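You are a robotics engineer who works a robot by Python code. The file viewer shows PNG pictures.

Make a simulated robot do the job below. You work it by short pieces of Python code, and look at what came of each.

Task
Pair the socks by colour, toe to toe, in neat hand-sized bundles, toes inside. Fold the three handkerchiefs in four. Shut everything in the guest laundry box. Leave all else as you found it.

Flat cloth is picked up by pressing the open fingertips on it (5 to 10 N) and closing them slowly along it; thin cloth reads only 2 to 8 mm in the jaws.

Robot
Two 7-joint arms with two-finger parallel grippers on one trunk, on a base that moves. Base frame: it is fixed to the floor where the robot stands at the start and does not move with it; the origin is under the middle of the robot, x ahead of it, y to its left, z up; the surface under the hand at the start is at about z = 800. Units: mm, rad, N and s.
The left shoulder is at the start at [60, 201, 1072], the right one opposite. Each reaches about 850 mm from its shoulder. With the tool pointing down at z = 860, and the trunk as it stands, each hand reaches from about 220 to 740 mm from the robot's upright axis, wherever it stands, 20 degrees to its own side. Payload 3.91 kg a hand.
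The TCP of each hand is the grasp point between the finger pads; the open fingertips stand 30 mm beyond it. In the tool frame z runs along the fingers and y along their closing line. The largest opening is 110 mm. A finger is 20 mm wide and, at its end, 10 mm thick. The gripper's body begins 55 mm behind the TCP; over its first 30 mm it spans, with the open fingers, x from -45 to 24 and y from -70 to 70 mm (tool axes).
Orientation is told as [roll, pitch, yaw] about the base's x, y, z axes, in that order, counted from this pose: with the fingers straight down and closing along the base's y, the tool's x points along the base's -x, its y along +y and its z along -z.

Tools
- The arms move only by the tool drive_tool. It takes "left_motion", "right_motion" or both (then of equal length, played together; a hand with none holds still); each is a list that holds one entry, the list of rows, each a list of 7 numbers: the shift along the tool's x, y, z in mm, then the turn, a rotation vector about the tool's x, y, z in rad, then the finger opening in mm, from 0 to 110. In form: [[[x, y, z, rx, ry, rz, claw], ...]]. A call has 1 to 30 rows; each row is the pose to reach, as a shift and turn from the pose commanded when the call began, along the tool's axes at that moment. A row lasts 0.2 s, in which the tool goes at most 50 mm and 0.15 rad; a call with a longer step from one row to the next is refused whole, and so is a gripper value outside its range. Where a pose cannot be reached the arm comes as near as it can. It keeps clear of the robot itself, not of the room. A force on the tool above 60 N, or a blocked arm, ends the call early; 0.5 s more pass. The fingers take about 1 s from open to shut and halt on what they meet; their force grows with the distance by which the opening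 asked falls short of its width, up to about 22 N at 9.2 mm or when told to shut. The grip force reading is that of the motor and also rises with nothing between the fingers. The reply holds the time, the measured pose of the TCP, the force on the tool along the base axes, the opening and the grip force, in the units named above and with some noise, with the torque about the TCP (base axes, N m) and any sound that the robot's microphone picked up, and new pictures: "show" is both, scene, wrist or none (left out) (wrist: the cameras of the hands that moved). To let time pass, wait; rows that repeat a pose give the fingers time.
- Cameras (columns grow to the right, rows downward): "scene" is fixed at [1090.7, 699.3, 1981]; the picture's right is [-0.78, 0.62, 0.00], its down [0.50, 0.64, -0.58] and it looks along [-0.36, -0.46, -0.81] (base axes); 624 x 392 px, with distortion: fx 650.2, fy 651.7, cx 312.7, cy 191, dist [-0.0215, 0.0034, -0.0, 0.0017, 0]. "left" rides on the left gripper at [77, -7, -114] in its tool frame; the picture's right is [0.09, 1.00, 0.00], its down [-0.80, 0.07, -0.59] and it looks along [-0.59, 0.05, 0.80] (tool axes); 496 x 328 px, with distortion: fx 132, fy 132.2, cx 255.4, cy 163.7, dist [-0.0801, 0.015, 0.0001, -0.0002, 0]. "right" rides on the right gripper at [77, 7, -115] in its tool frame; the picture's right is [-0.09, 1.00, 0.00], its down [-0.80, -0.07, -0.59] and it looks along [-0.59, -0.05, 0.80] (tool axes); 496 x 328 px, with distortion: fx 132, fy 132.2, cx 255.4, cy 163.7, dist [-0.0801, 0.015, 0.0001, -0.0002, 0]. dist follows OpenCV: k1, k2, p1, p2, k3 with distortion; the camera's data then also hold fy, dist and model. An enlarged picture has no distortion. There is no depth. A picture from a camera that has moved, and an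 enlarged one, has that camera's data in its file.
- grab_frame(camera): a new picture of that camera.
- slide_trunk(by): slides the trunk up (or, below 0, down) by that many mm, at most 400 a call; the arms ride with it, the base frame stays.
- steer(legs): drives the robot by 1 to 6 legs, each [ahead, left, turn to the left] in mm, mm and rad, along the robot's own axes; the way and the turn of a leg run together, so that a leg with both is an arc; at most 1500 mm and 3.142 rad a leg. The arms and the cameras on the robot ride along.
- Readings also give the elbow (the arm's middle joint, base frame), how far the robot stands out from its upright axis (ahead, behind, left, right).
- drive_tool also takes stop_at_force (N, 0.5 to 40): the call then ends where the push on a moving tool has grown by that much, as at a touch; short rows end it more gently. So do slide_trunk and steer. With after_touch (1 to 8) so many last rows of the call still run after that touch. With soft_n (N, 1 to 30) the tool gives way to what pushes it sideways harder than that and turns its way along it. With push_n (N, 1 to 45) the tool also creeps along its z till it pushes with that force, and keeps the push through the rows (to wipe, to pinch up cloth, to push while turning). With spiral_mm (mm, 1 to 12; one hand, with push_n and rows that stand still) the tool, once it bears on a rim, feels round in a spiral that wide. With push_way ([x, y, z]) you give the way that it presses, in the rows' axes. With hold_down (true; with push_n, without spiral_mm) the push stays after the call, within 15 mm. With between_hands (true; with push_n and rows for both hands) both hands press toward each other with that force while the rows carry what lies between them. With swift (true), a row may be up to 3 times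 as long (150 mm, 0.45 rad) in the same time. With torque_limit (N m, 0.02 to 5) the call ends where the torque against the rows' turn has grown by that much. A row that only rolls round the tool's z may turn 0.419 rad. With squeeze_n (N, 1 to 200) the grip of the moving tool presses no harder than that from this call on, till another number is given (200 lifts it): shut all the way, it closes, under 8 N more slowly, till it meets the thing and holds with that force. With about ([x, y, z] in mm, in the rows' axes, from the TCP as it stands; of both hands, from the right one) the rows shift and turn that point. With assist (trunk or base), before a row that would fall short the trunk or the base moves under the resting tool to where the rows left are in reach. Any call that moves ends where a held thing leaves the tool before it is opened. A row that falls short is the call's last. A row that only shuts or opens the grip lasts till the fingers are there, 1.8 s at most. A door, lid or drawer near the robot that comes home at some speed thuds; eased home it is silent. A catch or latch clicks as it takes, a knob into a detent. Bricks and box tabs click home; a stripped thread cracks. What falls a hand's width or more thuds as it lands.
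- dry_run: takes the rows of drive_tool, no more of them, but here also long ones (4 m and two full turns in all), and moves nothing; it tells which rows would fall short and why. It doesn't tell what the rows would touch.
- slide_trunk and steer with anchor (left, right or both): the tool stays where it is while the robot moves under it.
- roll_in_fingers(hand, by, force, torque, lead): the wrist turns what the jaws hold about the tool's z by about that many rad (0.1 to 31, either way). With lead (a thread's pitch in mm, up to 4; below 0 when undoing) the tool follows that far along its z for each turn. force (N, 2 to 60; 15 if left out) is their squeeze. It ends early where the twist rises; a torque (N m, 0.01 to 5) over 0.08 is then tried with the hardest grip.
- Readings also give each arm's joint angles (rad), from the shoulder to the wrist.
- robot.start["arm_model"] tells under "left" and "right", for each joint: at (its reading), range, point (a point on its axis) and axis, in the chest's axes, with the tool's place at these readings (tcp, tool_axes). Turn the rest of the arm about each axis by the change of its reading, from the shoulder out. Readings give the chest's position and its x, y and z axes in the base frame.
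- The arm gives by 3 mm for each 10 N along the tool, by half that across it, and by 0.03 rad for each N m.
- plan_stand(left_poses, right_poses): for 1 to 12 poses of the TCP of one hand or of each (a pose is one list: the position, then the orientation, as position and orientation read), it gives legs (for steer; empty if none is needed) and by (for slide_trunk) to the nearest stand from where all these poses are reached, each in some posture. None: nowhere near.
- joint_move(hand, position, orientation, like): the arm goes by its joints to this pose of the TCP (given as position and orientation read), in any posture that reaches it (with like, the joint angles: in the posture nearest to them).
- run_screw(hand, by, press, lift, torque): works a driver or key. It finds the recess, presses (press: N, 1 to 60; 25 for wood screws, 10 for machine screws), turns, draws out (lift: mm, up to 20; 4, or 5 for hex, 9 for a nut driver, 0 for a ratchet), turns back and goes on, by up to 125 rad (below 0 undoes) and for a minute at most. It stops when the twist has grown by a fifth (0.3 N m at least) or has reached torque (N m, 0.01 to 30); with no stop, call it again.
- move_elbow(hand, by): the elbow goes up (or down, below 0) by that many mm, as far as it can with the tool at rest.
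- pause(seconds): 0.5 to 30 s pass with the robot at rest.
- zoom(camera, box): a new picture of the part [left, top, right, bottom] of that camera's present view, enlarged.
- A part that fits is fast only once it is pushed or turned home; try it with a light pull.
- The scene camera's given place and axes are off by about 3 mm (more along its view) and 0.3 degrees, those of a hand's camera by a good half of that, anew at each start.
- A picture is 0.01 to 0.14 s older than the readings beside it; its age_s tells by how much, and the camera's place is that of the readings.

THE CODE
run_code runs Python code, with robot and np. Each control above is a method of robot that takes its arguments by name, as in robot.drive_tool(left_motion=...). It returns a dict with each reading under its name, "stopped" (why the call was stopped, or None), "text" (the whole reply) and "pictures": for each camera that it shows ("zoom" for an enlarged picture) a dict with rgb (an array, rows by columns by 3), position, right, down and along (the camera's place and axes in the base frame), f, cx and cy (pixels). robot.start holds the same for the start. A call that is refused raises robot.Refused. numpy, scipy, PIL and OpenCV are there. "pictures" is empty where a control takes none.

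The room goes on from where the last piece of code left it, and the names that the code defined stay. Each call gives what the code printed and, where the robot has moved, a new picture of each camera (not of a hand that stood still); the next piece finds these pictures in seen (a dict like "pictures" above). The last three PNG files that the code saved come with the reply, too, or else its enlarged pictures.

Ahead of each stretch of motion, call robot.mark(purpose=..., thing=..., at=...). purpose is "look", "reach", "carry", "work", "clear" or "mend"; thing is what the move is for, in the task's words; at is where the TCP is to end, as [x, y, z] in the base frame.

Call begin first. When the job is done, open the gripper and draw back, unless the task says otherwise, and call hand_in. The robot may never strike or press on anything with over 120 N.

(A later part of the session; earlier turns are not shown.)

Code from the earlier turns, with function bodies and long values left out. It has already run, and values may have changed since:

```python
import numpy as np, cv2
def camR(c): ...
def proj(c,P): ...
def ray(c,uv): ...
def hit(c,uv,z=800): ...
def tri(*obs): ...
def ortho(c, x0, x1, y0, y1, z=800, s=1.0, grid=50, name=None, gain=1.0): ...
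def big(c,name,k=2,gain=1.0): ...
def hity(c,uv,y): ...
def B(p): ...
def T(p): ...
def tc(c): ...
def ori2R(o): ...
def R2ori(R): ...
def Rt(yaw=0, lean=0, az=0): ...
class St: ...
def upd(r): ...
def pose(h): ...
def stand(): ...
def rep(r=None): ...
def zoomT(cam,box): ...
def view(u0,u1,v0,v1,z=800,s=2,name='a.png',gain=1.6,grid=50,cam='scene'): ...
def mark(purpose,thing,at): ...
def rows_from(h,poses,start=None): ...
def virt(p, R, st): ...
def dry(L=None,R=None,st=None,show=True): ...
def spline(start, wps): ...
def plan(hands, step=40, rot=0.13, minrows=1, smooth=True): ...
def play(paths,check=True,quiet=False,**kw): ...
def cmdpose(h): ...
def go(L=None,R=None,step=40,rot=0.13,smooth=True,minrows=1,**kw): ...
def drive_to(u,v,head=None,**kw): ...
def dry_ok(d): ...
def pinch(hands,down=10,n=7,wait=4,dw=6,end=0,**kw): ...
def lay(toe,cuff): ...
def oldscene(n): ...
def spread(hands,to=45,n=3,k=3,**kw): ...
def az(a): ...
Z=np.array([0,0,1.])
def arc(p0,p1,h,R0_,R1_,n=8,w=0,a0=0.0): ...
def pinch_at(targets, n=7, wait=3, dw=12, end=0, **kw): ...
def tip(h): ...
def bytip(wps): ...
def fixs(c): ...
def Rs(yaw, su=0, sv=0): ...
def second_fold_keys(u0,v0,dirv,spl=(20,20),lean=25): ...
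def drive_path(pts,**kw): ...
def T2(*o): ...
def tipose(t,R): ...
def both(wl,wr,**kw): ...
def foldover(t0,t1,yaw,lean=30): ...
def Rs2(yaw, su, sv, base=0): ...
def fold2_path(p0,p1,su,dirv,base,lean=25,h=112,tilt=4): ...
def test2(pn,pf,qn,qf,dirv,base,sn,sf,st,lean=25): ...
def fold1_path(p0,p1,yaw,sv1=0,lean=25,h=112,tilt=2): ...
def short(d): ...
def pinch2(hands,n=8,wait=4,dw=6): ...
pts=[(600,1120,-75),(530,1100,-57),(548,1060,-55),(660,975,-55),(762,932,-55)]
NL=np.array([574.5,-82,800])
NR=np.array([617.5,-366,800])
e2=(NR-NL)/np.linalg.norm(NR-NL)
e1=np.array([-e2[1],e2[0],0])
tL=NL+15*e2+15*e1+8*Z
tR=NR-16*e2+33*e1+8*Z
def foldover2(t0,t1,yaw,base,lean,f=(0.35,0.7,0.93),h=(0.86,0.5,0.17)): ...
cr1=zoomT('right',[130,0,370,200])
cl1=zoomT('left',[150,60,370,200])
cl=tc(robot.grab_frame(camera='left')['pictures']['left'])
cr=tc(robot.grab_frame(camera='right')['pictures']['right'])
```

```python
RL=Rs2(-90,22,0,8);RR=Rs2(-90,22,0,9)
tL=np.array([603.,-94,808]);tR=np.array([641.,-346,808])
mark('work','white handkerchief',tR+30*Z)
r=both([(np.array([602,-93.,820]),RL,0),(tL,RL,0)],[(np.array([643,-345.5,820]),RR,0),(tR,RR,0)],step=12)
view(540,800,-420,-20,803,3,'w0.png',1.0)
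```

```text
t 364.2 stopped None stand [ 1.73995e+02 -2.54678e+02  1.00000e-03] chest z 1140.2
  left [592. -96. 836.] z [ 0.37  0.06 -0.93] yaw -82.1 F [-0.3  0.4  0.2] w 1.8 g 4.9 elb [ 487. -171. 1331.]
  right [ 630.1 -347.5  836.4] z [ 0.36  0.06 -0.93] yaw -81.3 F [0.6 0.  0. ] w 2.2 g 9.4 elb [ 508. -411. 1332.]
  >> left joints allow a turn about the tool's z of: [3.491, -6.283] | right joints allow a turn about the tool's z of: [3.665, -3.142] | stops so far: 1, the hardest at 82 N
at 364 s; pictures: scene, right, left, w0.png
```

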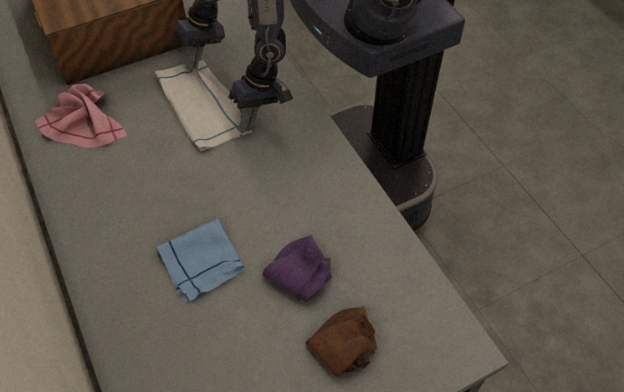

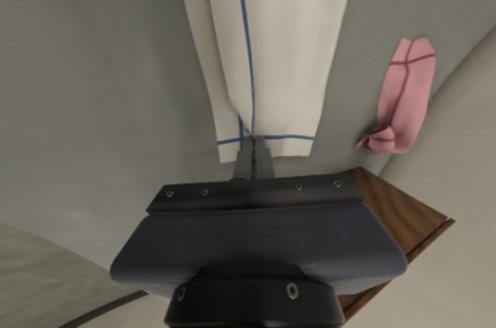

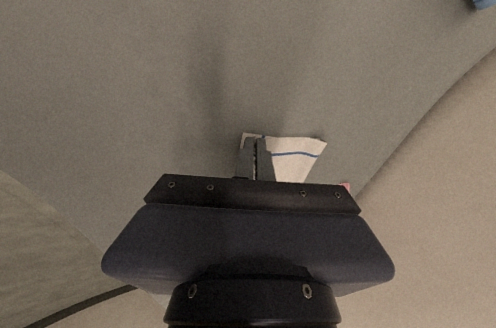

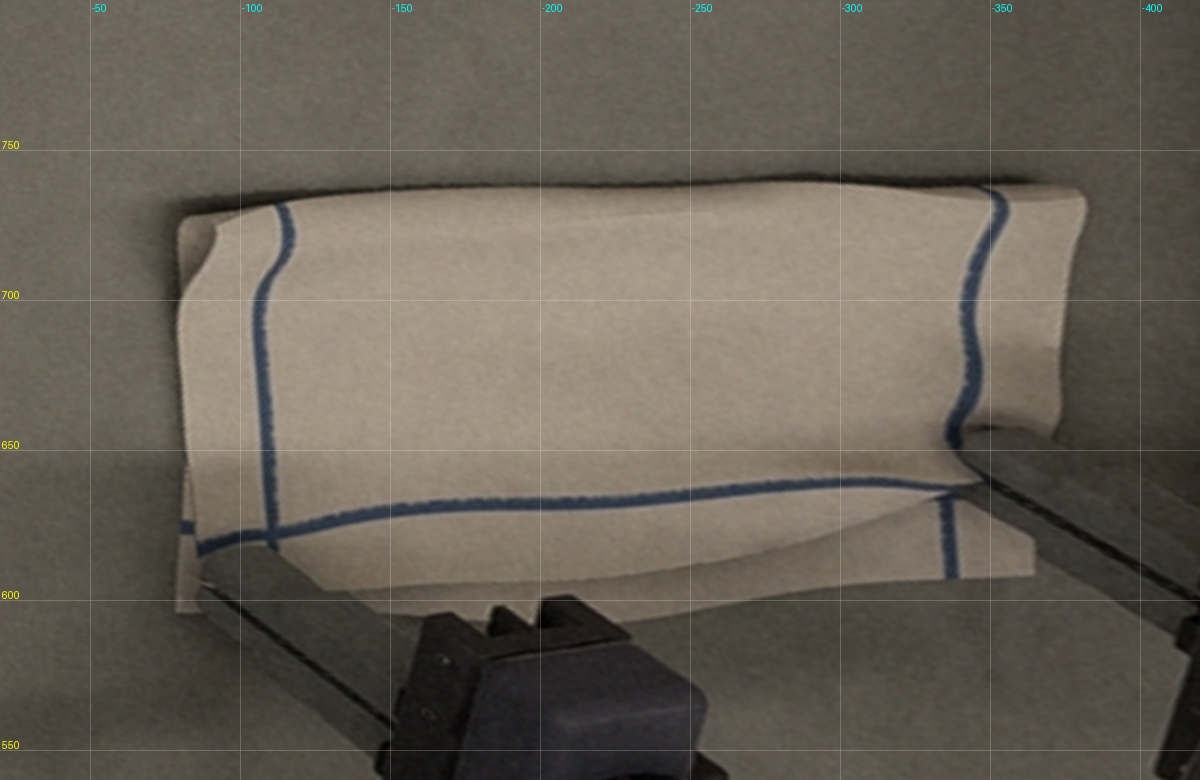

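```python
mark('clear','white handkerchief',[600,-346,930])
RL2=Rs2(-90,16,0,8);RR2=Rs2(-90,16,0,9)
r=both([(tL+[-3,0,0],RL,15)],[(tR+[-3,0,0],RR,15)],minrows=3,quiet=True)
r=both([(tL+[-24,-2,3],RL2,18),(tL+[-32,0,40],RL2,22),(np.array([565,-100.,905]),Rs2(-70,12,0,8),28)],
       [(tR+[-34,-4,2],RR2,18),(tR+[-46,-4,40],RR2,22),(np.array([590,-345.,905]),Rs2(-70,12,0,9),28)],step=[14,30,40])
view(540,800,-420,-20,803,3,'w0.png',1.0)
```

```text
t 367.7 stopped None stand [ 1.73995e+02 -2.54678e+02  1.00000e-03] chest z 1140.1
  left [ 559.4 -100.   934.3] z [ 0.2   0.02 -0.98] yaw -61.8 F [-0.4  0.  -0.3] w 28.6 g 0.1 elb [ 406.  -97. 1427.]
  right [ 582.7 -346.1  934.4] z [ 0.21  0.03 -0.98] yaw -60.4 F [ 0.5 -0.1 -0.1] w 29.1 g 0.1 elb [ 395. -342. 1413.]
  >> left joints allow a turn about the tool's z of: [3.316, -3.491] | right joints allow a turn about the tool's z of: [2.618, -5.411] | stops so far: 1, the hardest at 82 N
at 368 s; pictures: scene, right, left, w0.png
```

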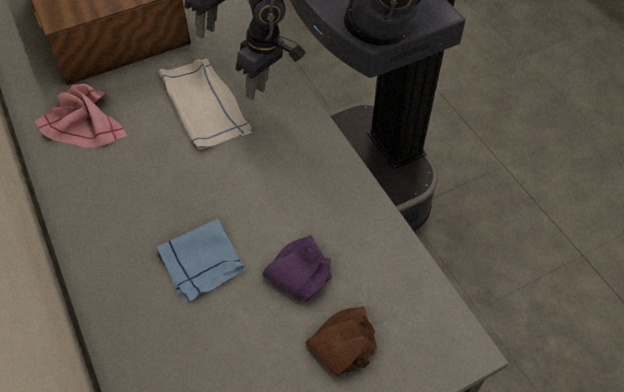

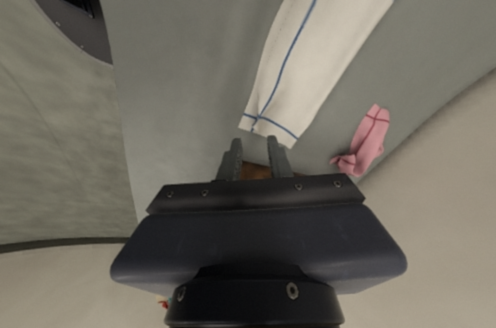

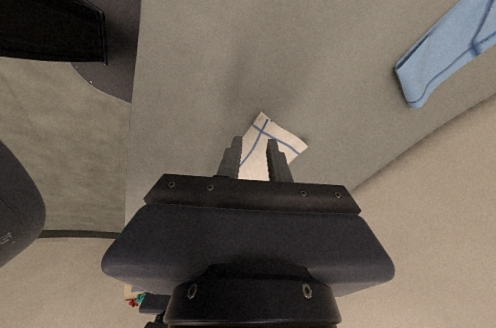

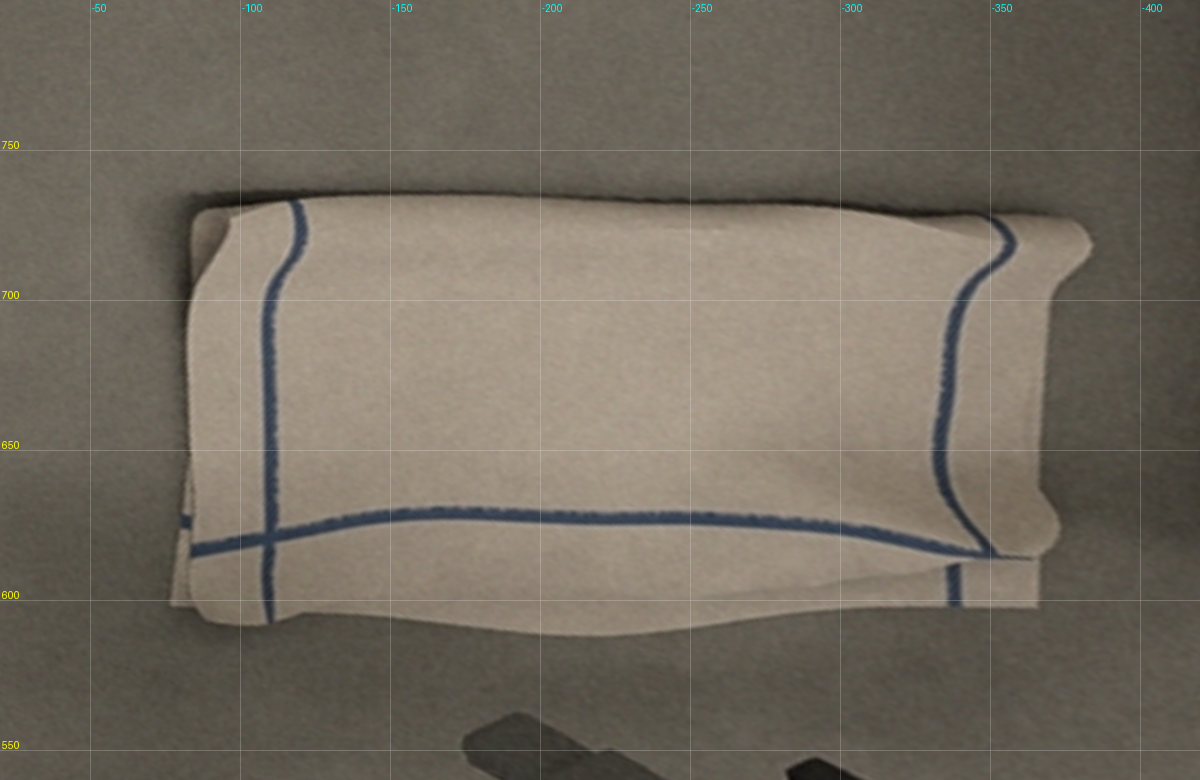

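```python
z1=zoomT('right',[225,85,315,155]);big(z1,'a.png',1,1.0)
z2=zoomT('scene',[150,45,230,100]);big(z2,'b.png',1,1.0)
z3=zoomT('left',[230,100,320,180]);big(z3,'c.png',1,1.0)
print(z1['rgb'].shape,z2['rgb'].shape)
```

```text
(324, 496, 3) (388, 624, 3)
at 368 s; pictures: a.png, b.png, c.png
```

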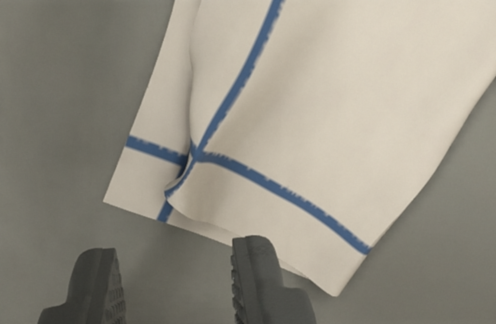

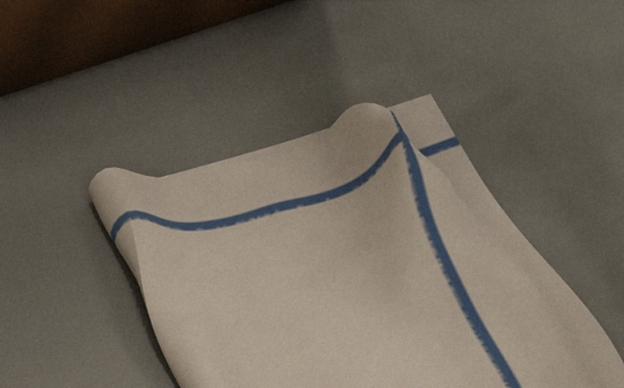

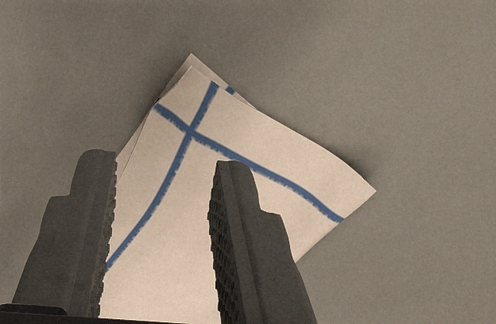

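```python
for nm,a,b in (('cross',(198,154),(403,133)),('stripe end',(166,194),(391,110)),('low corner',(104,202),(431,95)),('low stripe end',(128,141),(457,141))):
    print(nm,tri((z1,a),(z2,b)), hit(z1,a,802).round(1),hit(z2,b,802).round(1))
print('far right',hit(z1,(333,296),815).round(1),hit(z1,(368,251),815).round(1))
print('left corner',hit(z3,(192,53),802).round(1),hit(z3,(376,191),808).round(1))
z1b=zoomT('right',[240,105,280,140]);big(z1b,'a.png',2,1.0)
z2b=zoomT('scene',[185,52,220,80]);big(z2b,'b.png',2,1.0)
```

```text
cross (array([ 615.3278971 , -336.03096276,  813.80316732]), array([2.8, 2.8])) [ 617.3 -337.   802. ] [ 613.8 -351.3  802. ]
stripe end (array([ 612.50464096, -358.81428448,  804.99795687]), array([2.6, 2.6])) [ 611.3 -357.9  802. ] [ 613.2 -364.8  802. ]
low corner (array([ 591.96187909, -376.73551104,  789.33361761]), array([2.3, 2.3])) [ 587.  -370.3  802. ] [ 597.  -365.4  802. ]
low stripe end (array([ 592.57257743, -347.07846689,  791.06905118]), array([2.9, 2.9])) [ 587.4 -342.4  802. ] [ 597.7 -338.2  802. ]
far right [ 709.4 -374.5  815. ] [ 711.9 -347.1  815. ]
left corner [590.1 -80.8 802. ] [732.7 -90.5 808. ]
at 368 s; pictures: a.png, b.png
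```

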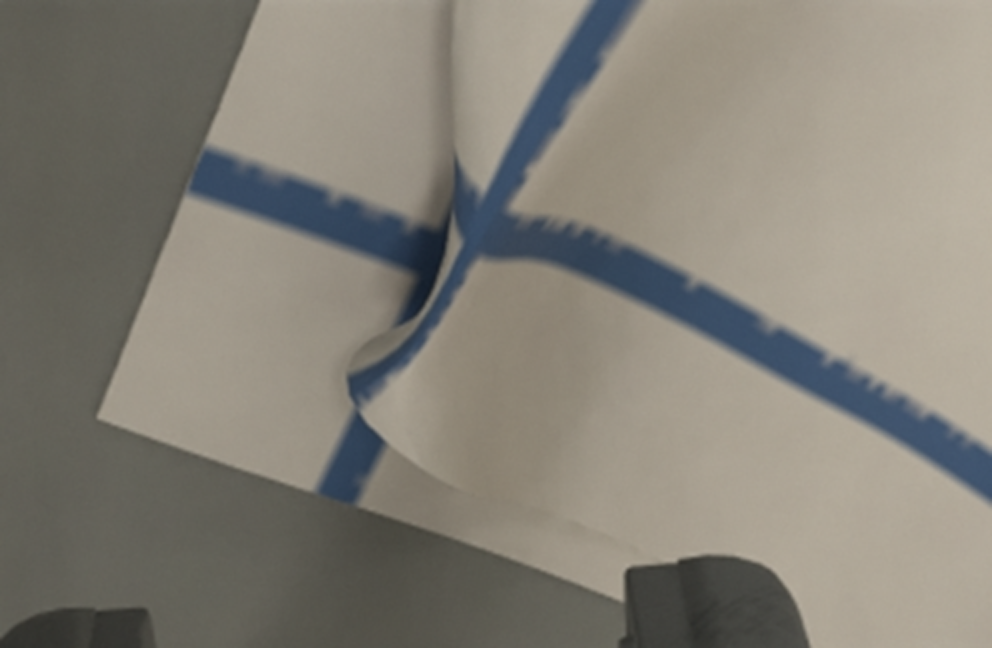

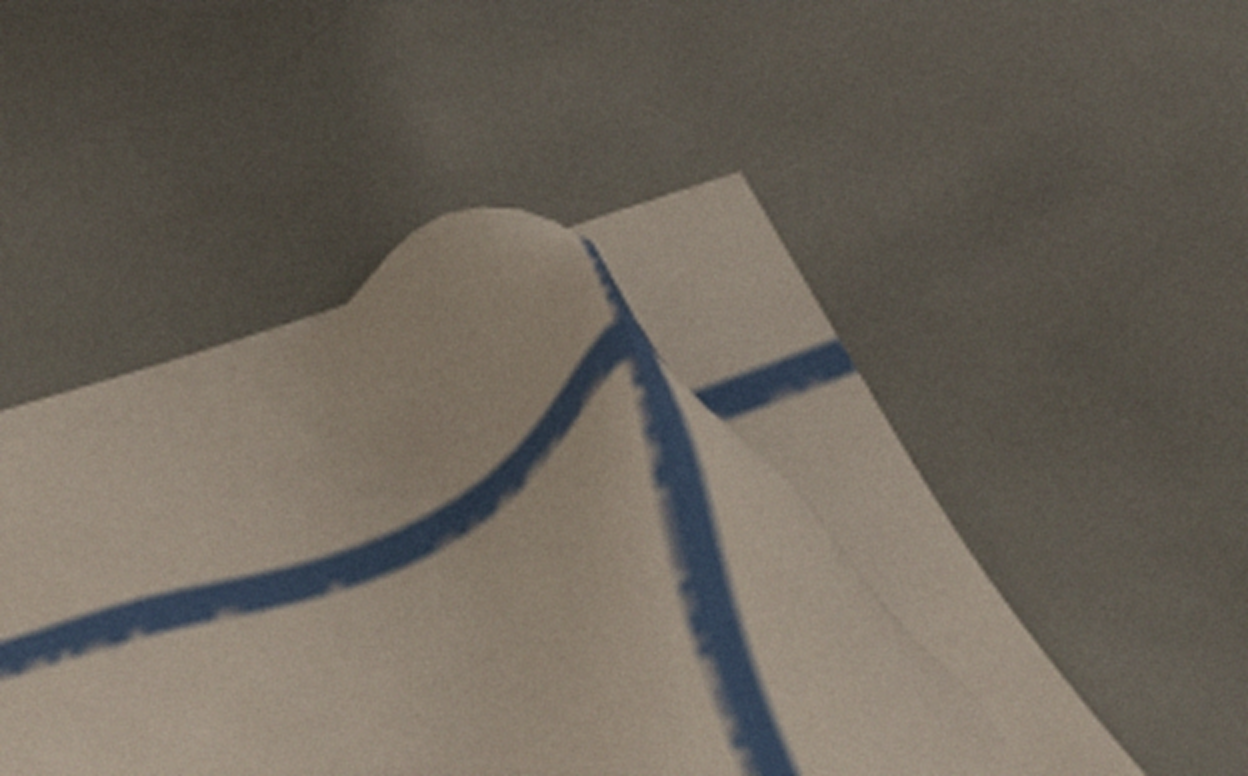

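```python
def Rm(a): return Rs(-90,a,0)
w=[(np.array([621.,-347,850]),Rm(-5),36),(np.array([622.,-347,809]),Rm(-5),36),(np.array([621.,-347,834]),Rm(-25),0),(np.array([611.,-348,826]),Rm(-38),0),(np.array([617.,-348,809]),Rm(-38),0),(np.array([630.,-348,860]),Rm(-30),20)]
d=dry(R=bytip(w))
```

```text
every row is in reach
at 368 s; pictures: scene
```

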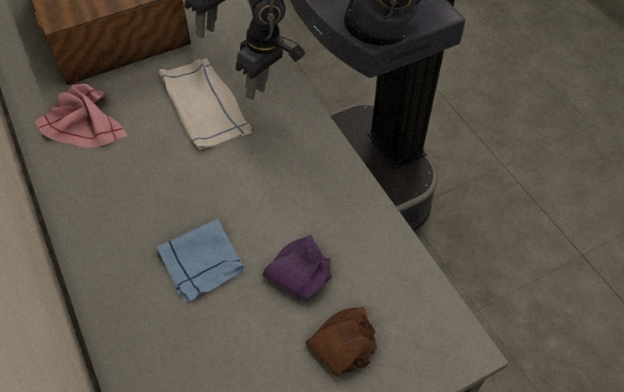

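```python
mark('mend','white handkerchief',[622,-347,839])
r=go(R=bytip(w[:2]),step=[35,14],quiet=True)
r=go(R=bytip([(w[1][0],w[1][1],0)]),minrows=4,quiet=True)
r=go(R=bytip([w[2],(np.array([613.,-348,830]),Rm(-38),0)]),step=12)
z2b=zoomT('scene',[165,40,235,90]);big(z2b,'b.png',2,1.0)
z1b=zoomT('right',[210,100,300,170]);big(z1b,'a.png',2,1.0)
```

```text
t 372.2 stopped None stand [ 1.73995e+02 -2.54678e+02  1.00000e-03] chest z 1140.1
  left [ 559.5 -100.   934.3] z [ 0.2   0.02 -0.98] yaw -61.8 F [-0.4  0.  -0.1] w 28.6 g 0.1 elb [ 405.  -97. 1428.]
  right [ 631.1 -348.8  854.1] z [-0.61 -0.   -0.79] yaw -89.8 F [-0.5  0.8 -0.2] w 2.2 g 21.8 elb [ 527. -316. 1229.]
  >> right joints allow a turn about the tool's z of: [1.745, -5.236] | stops so far: 1, the hardest at 82 N
at 372 s; pictures: scene, right, b.png, a.png
```

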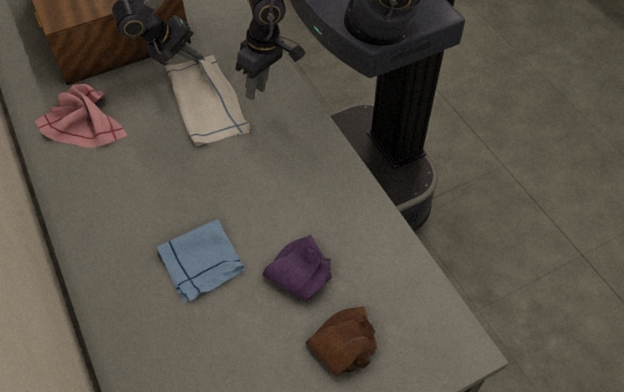

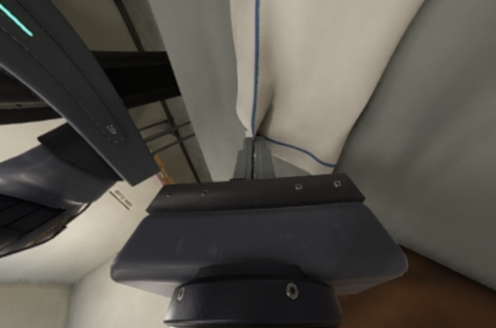

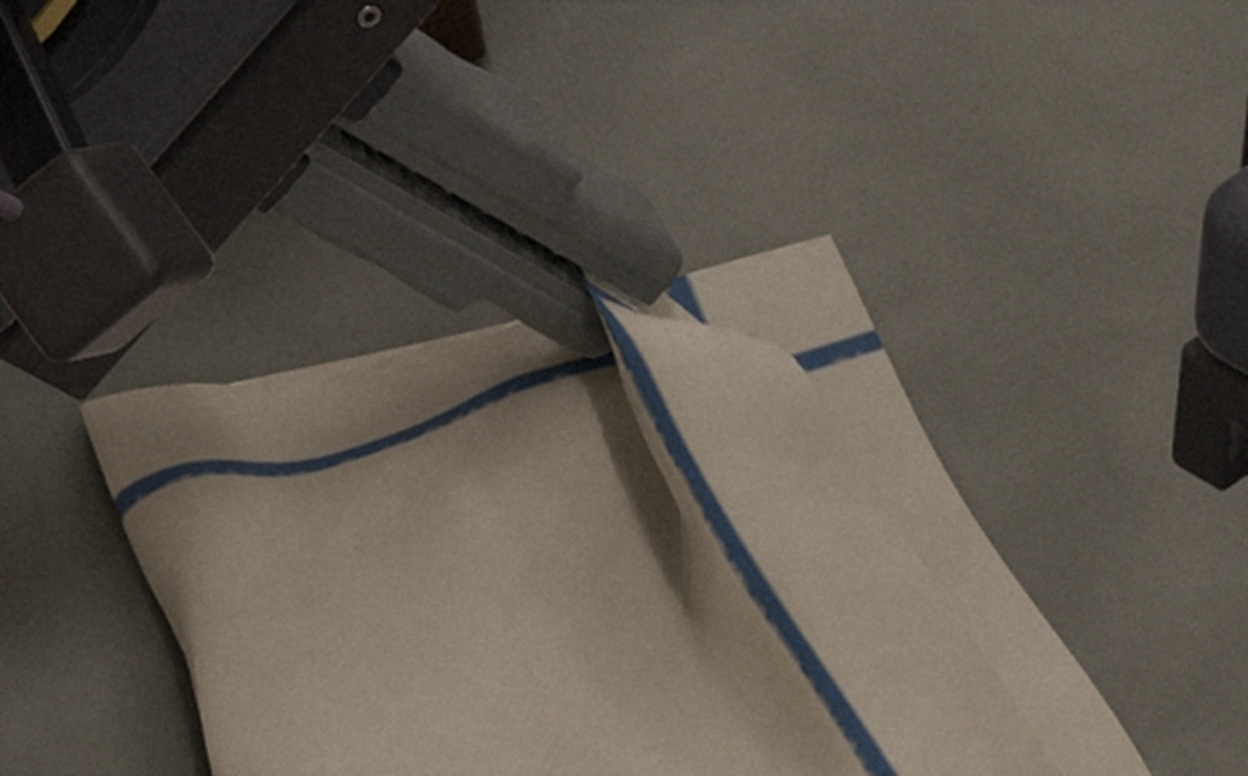

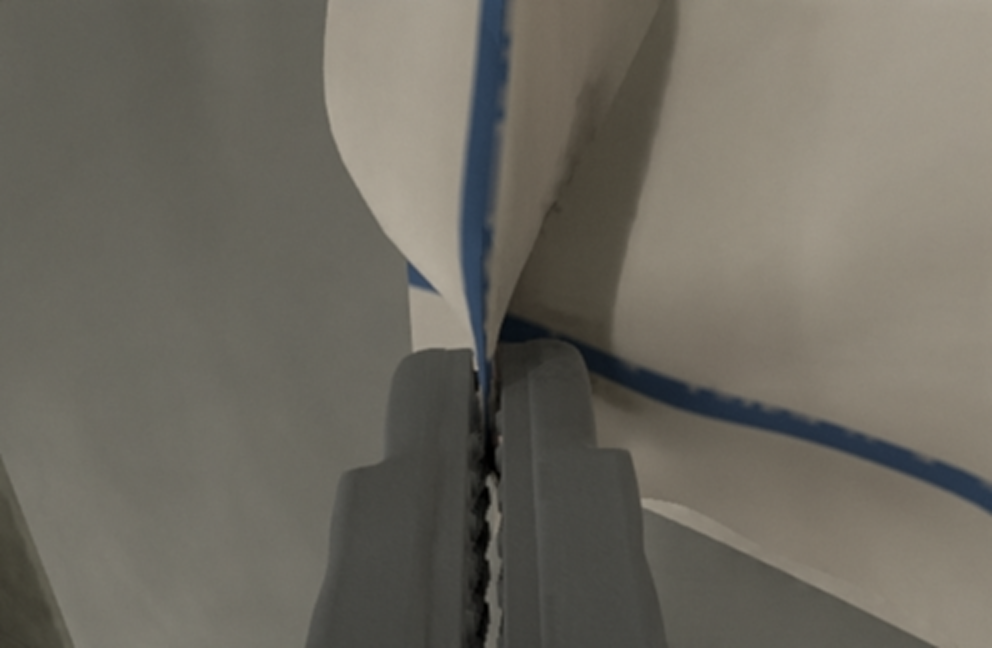

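```python
mark('mend','white handkerchief',[660,-348,900])
r=go(R=bytip([(np.array([609.,-348,831]),Rm(-40),40)]),minrows=4,quiet=True)
r=go(R=bytip([(np.array([622.,-348,852]),Rm(-36),40),(np.array([635.,-346,885]),Rm(-15),34)]),step=[14,30])
view(540,800,-420,-20,803,3,'w0.png',1.0)
z2b=zoomT('scene',[165,40,235,90]);big(z2b,'b.png',2,1.0)
z1b=zoomT('right',[210,90,300,160]);big(z1b,'a.png',2,1.0)
```

```text
t 374.7 stopped None stand [ 1.73995e+02 -2.54678e+02  1.00000e-03] chest z 1140.0
  left [ 559.6 -100.   934.2] z [ 0.2   0.02 -0.98] yaw -61.8 F [ 0.1  0.3 -0.2] w 28.6 g 0.0 elb [ 406.  -97. 1428.]
  right [ 642.4 -346.1  914.3] z [-0.26 -0.   -0.97] yaw -89.9 F [-0.   0.1  0. ] w 34.6 g 0.2 elb [ 469. -302. 1325.]
  >> right joints allow a turn about the tool's z of: [1.92, -5.411] | stops so far: 1, the hardest at 82 N
at 375 s; pictures: scene, right, w0.png, b.png, a.png
```

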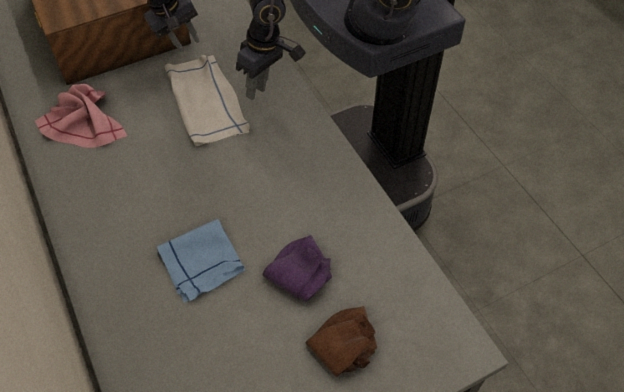

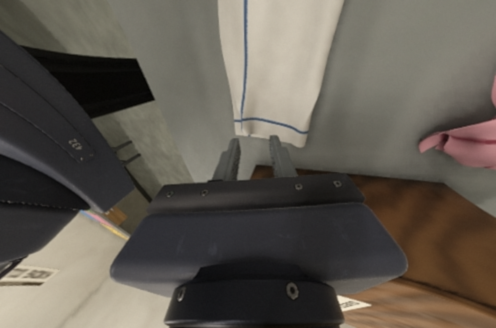

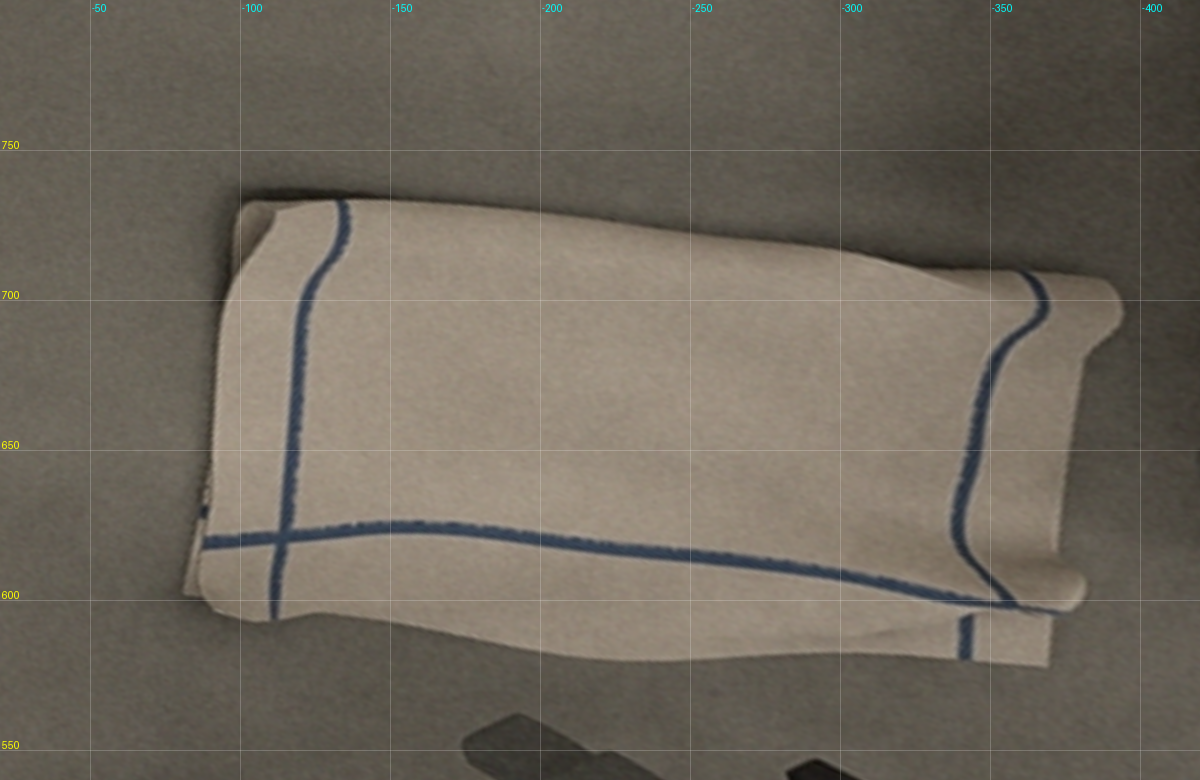

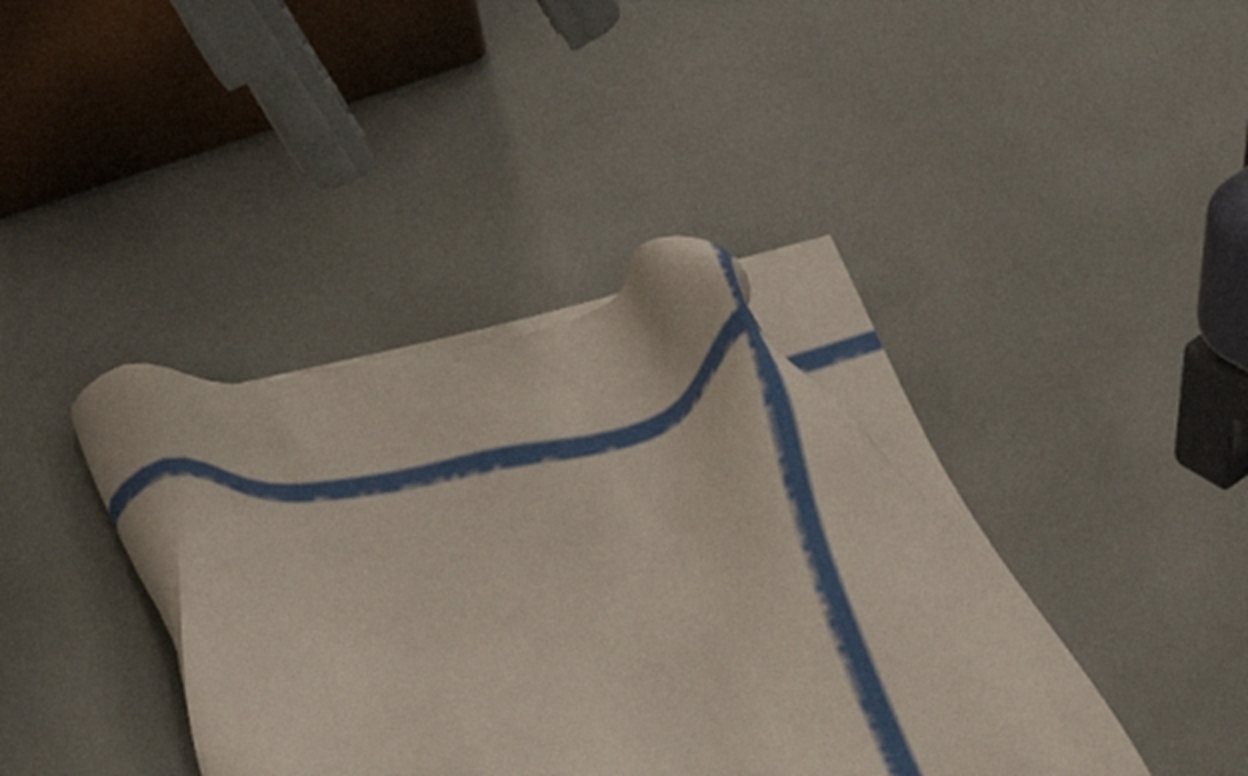

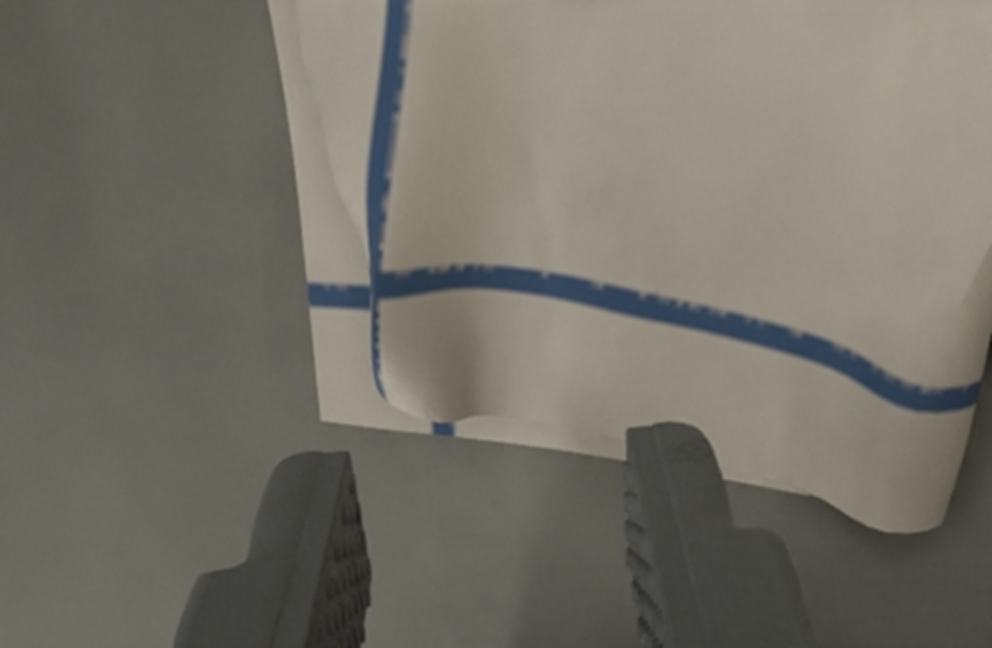

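```python
cr=tc(robot.grab_frame(camera='right')['pictures']['right'])
ortho(cr,540,1000,-520,-200,z=800,s=2,name='a.png',gain=1.3)
zb=zoomT('right',[215,105,275,150]);big(zb,'b.png',2,1.0)
for p in ((321,420),(380,397),(375,285),(941,524),(310,295)): print(p,hit(z1b,np.array(p)/2,802).round(1),hit(z1b,np.array(p)/2,820).round(1))
```

```text
(321, 420) [ 569.2 -372.6  802. ] [ 578.2 -364.1  820. ]
(380, 397) [ 583.9 -366.8  802. ] [ 591.7 -358.8  820. ]
(375, 285) [ 586.5 -343.   802. ] [ 594.1 -337.   820. ]
(941, 524) [ 699.5 -390.2  802. ] [ 697.8 -380.3  820. ]
(310, 295) [ 572.  -345.1  802. ] [ 580.7 -338.9  820. ]
at 375 s; pictures: a.png, b.png
```

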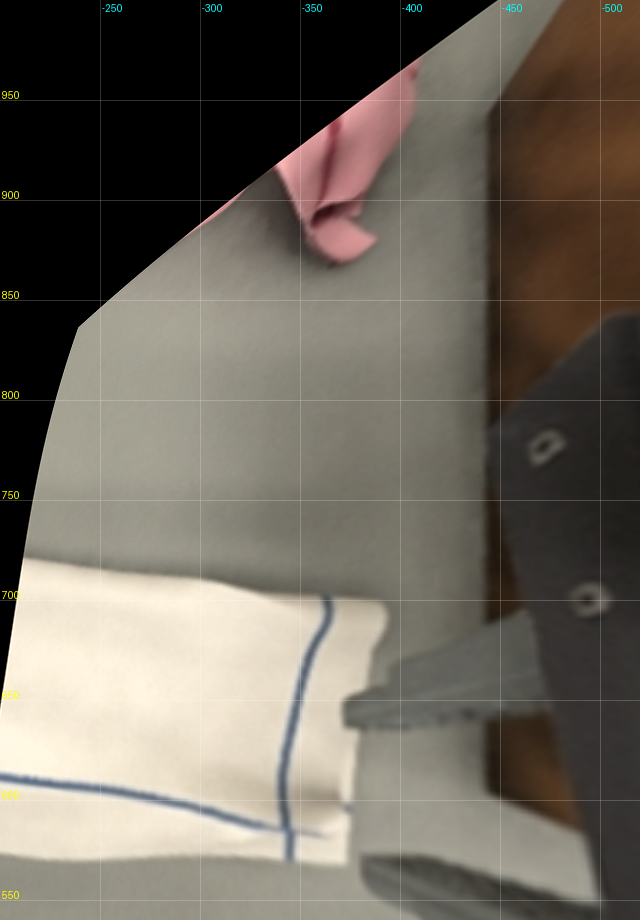

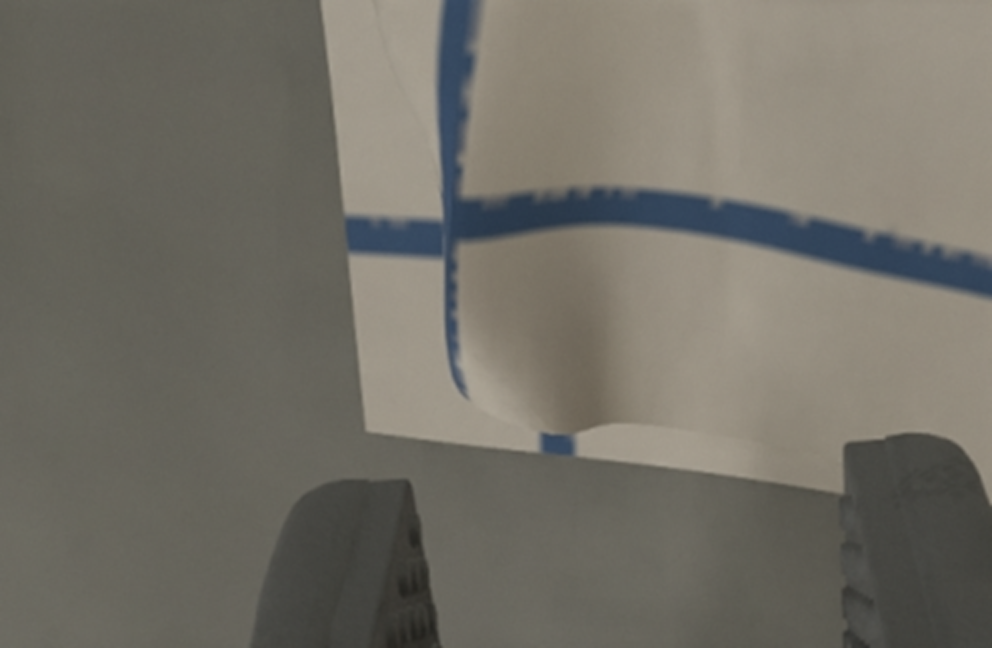

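```python
rep()
RLs=Rs(-10,0,0);RRs=Rs(-90,0,20)
mark('reach','white handkerchief',[655,-118,833])
wl=[(np.array([645.,-115,850]),RLs,8),(np.array([655.,-118,812]),RLs,0),(np.array([655.,-118,804]),RLs,0)]
wr=[(np.array([600.,-300,845]),RRs,8),(np.array([592.,-288,815]),RRs,0),(np.array([592.,-288,807.8]),RRs,0)]
r=both(wl,wr,step=[35,20,6])
view(540,800,-420,-20,803,3,'w0.png',1.0)
z1b=zoomT('right',[200,90,310,170]);big(z1b,'a.png',2,1.0)
```

```text
t 374.7 stopped None stand [ 1.73995e+02 -2.54678e+02  1.00000e-03] chest z 1140.0
  left [ 559.6 -100.   934.2] z [ 0.2   0.02 -0.98] yaw -61.8 F [ 0.1  0.3 -0.2] w 28.6 g 0.0 elb [ 406.  -97. 1428.]
  right [ 642.4 -346.1  914.3] z [-0.26 -0.   -0.97] yaw -89.9 F [-0.   0.1  0. ] w 34.6 g 0.2 elb [ 469. -302. 1325.]
  >> right joints allow a turn about the tool's z of: [1.92, -5.411] | stops so far: 1, the hardest at 82 N
t 377.4 stopped None stand [ 1.73995e+02 -2.54678e+02  1.00000e-03] chest z 1139.8
  left [ 655.4 -117.3  834.2] z [ 0.01  0.   -1.  ] yaw -9.6 F [-0.3  0.   0. ] w 0.0 g 17.4 elb [ 509. -135. 1317.]
  right [ 591.9 -297.9  835.6] z [ 0.    0.34 -0.94] yaw -90.0 F [ 0.2  0.4 -0.1] w 0.0 g 17.8 elb [ 504. -389. 1329.]
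  >> left joints allow a turn about the tool's z of: [3.84, -3.84] | right joints allow a turn about the tool's z of: [2.269, -5.76] | stops so far: 1, the hardest at 82 N
at 377 s; pictures: scene, right, left, w0.png, a.png
```

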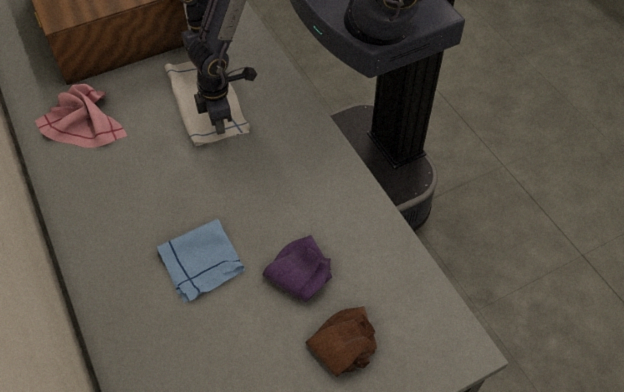

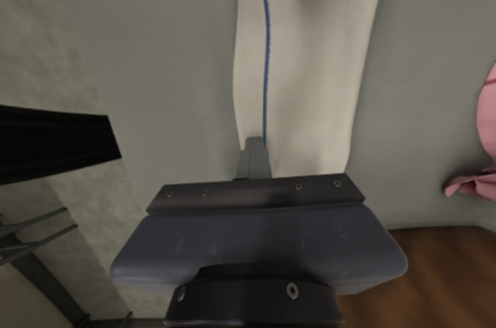

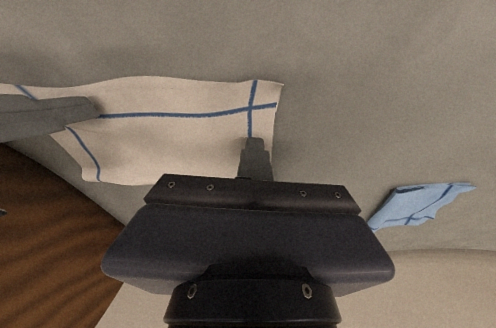

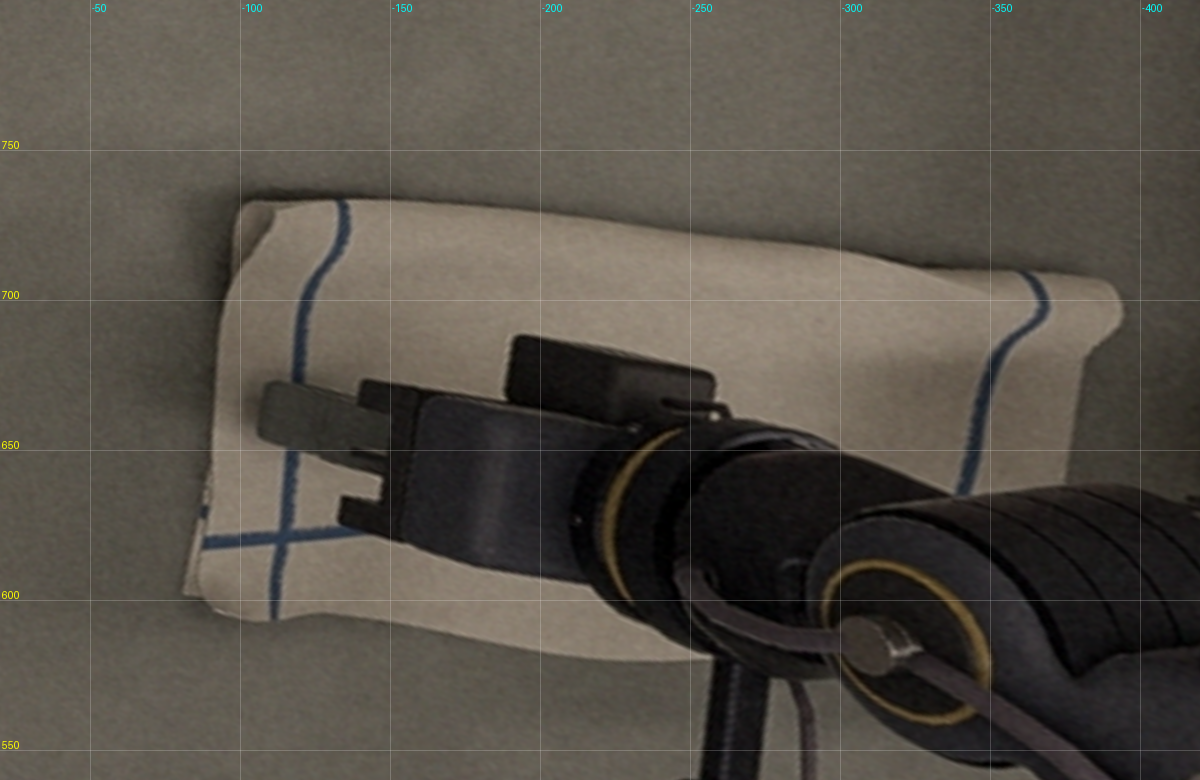

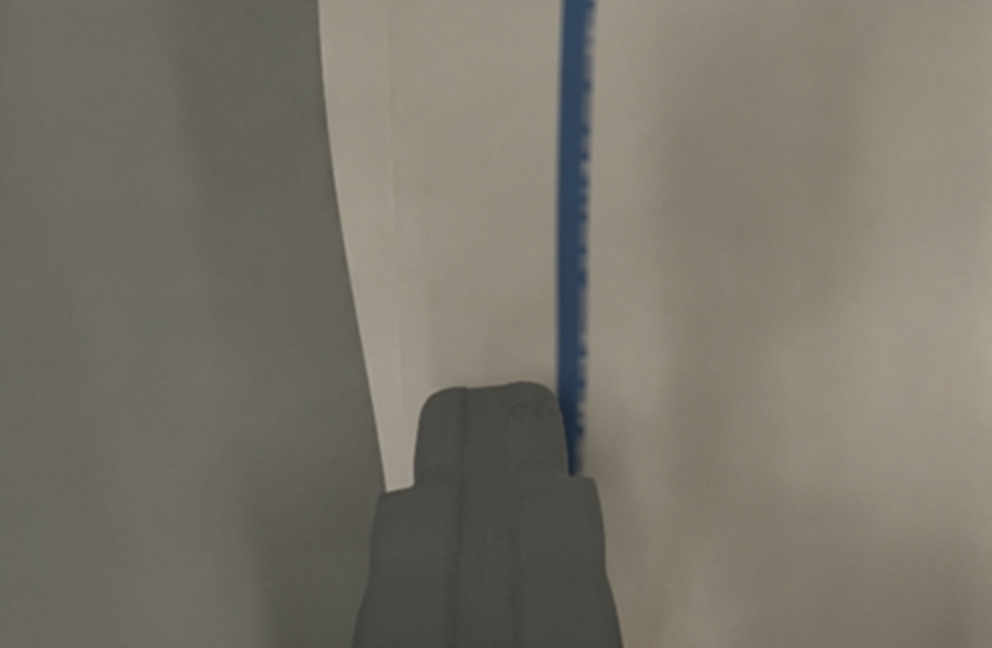

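```python
p,R,_=pose('left')
mark('work','white handkerchief',p+[4,85,0])
ps=[(p,R,0)]*3+[(p+np.array([4,85,0])*a,R,0) for a in (0.04,0.12,0.22,0.33,0.44,0.55,0.66,0.77,0.88,0.96,1)]
r=upd(robot.drive_tool(left_motion=[rows_from('left',ps)],push_n=4));rep(r)
z1b=zoomT('right',[200,90,310,170]);big(z1b,'a.png',2,1.0)
cl=tc(robot.grab_frame(camera='left')['pictures']['left']);big(cl,'l.png',2)
view(540,800,-380,20,803,3,'w0.png',1.0)
```

```text
t 380.6 stopped None stand [ 1.73995e+02 -2.54678e+02  1.00000e-03] chest z 1139.8
  left [659.5 -33.2 831.7] z [ 0.01  0.   -1.  ] yaw -9.6 F [ 0.3 -0.6  4.1] w 0.0 g 17.5 elb [ 520.  -70. 1317.]
  right [ 591.9 -298.   835.7] z [ 0.    0.34 -0.94] yaw -90.0 F [ 0.1  0.5 -0.2] w 0.0 g 17.2 elb [ 504. -389. 1329.]
  >> left joints allow a turn about the tool's z of: [3.491, -4.014] | stops so far: 1, the hardest at 82 N
at 381 s; pictures: scene, left, a.png, l.png, w0.png
```

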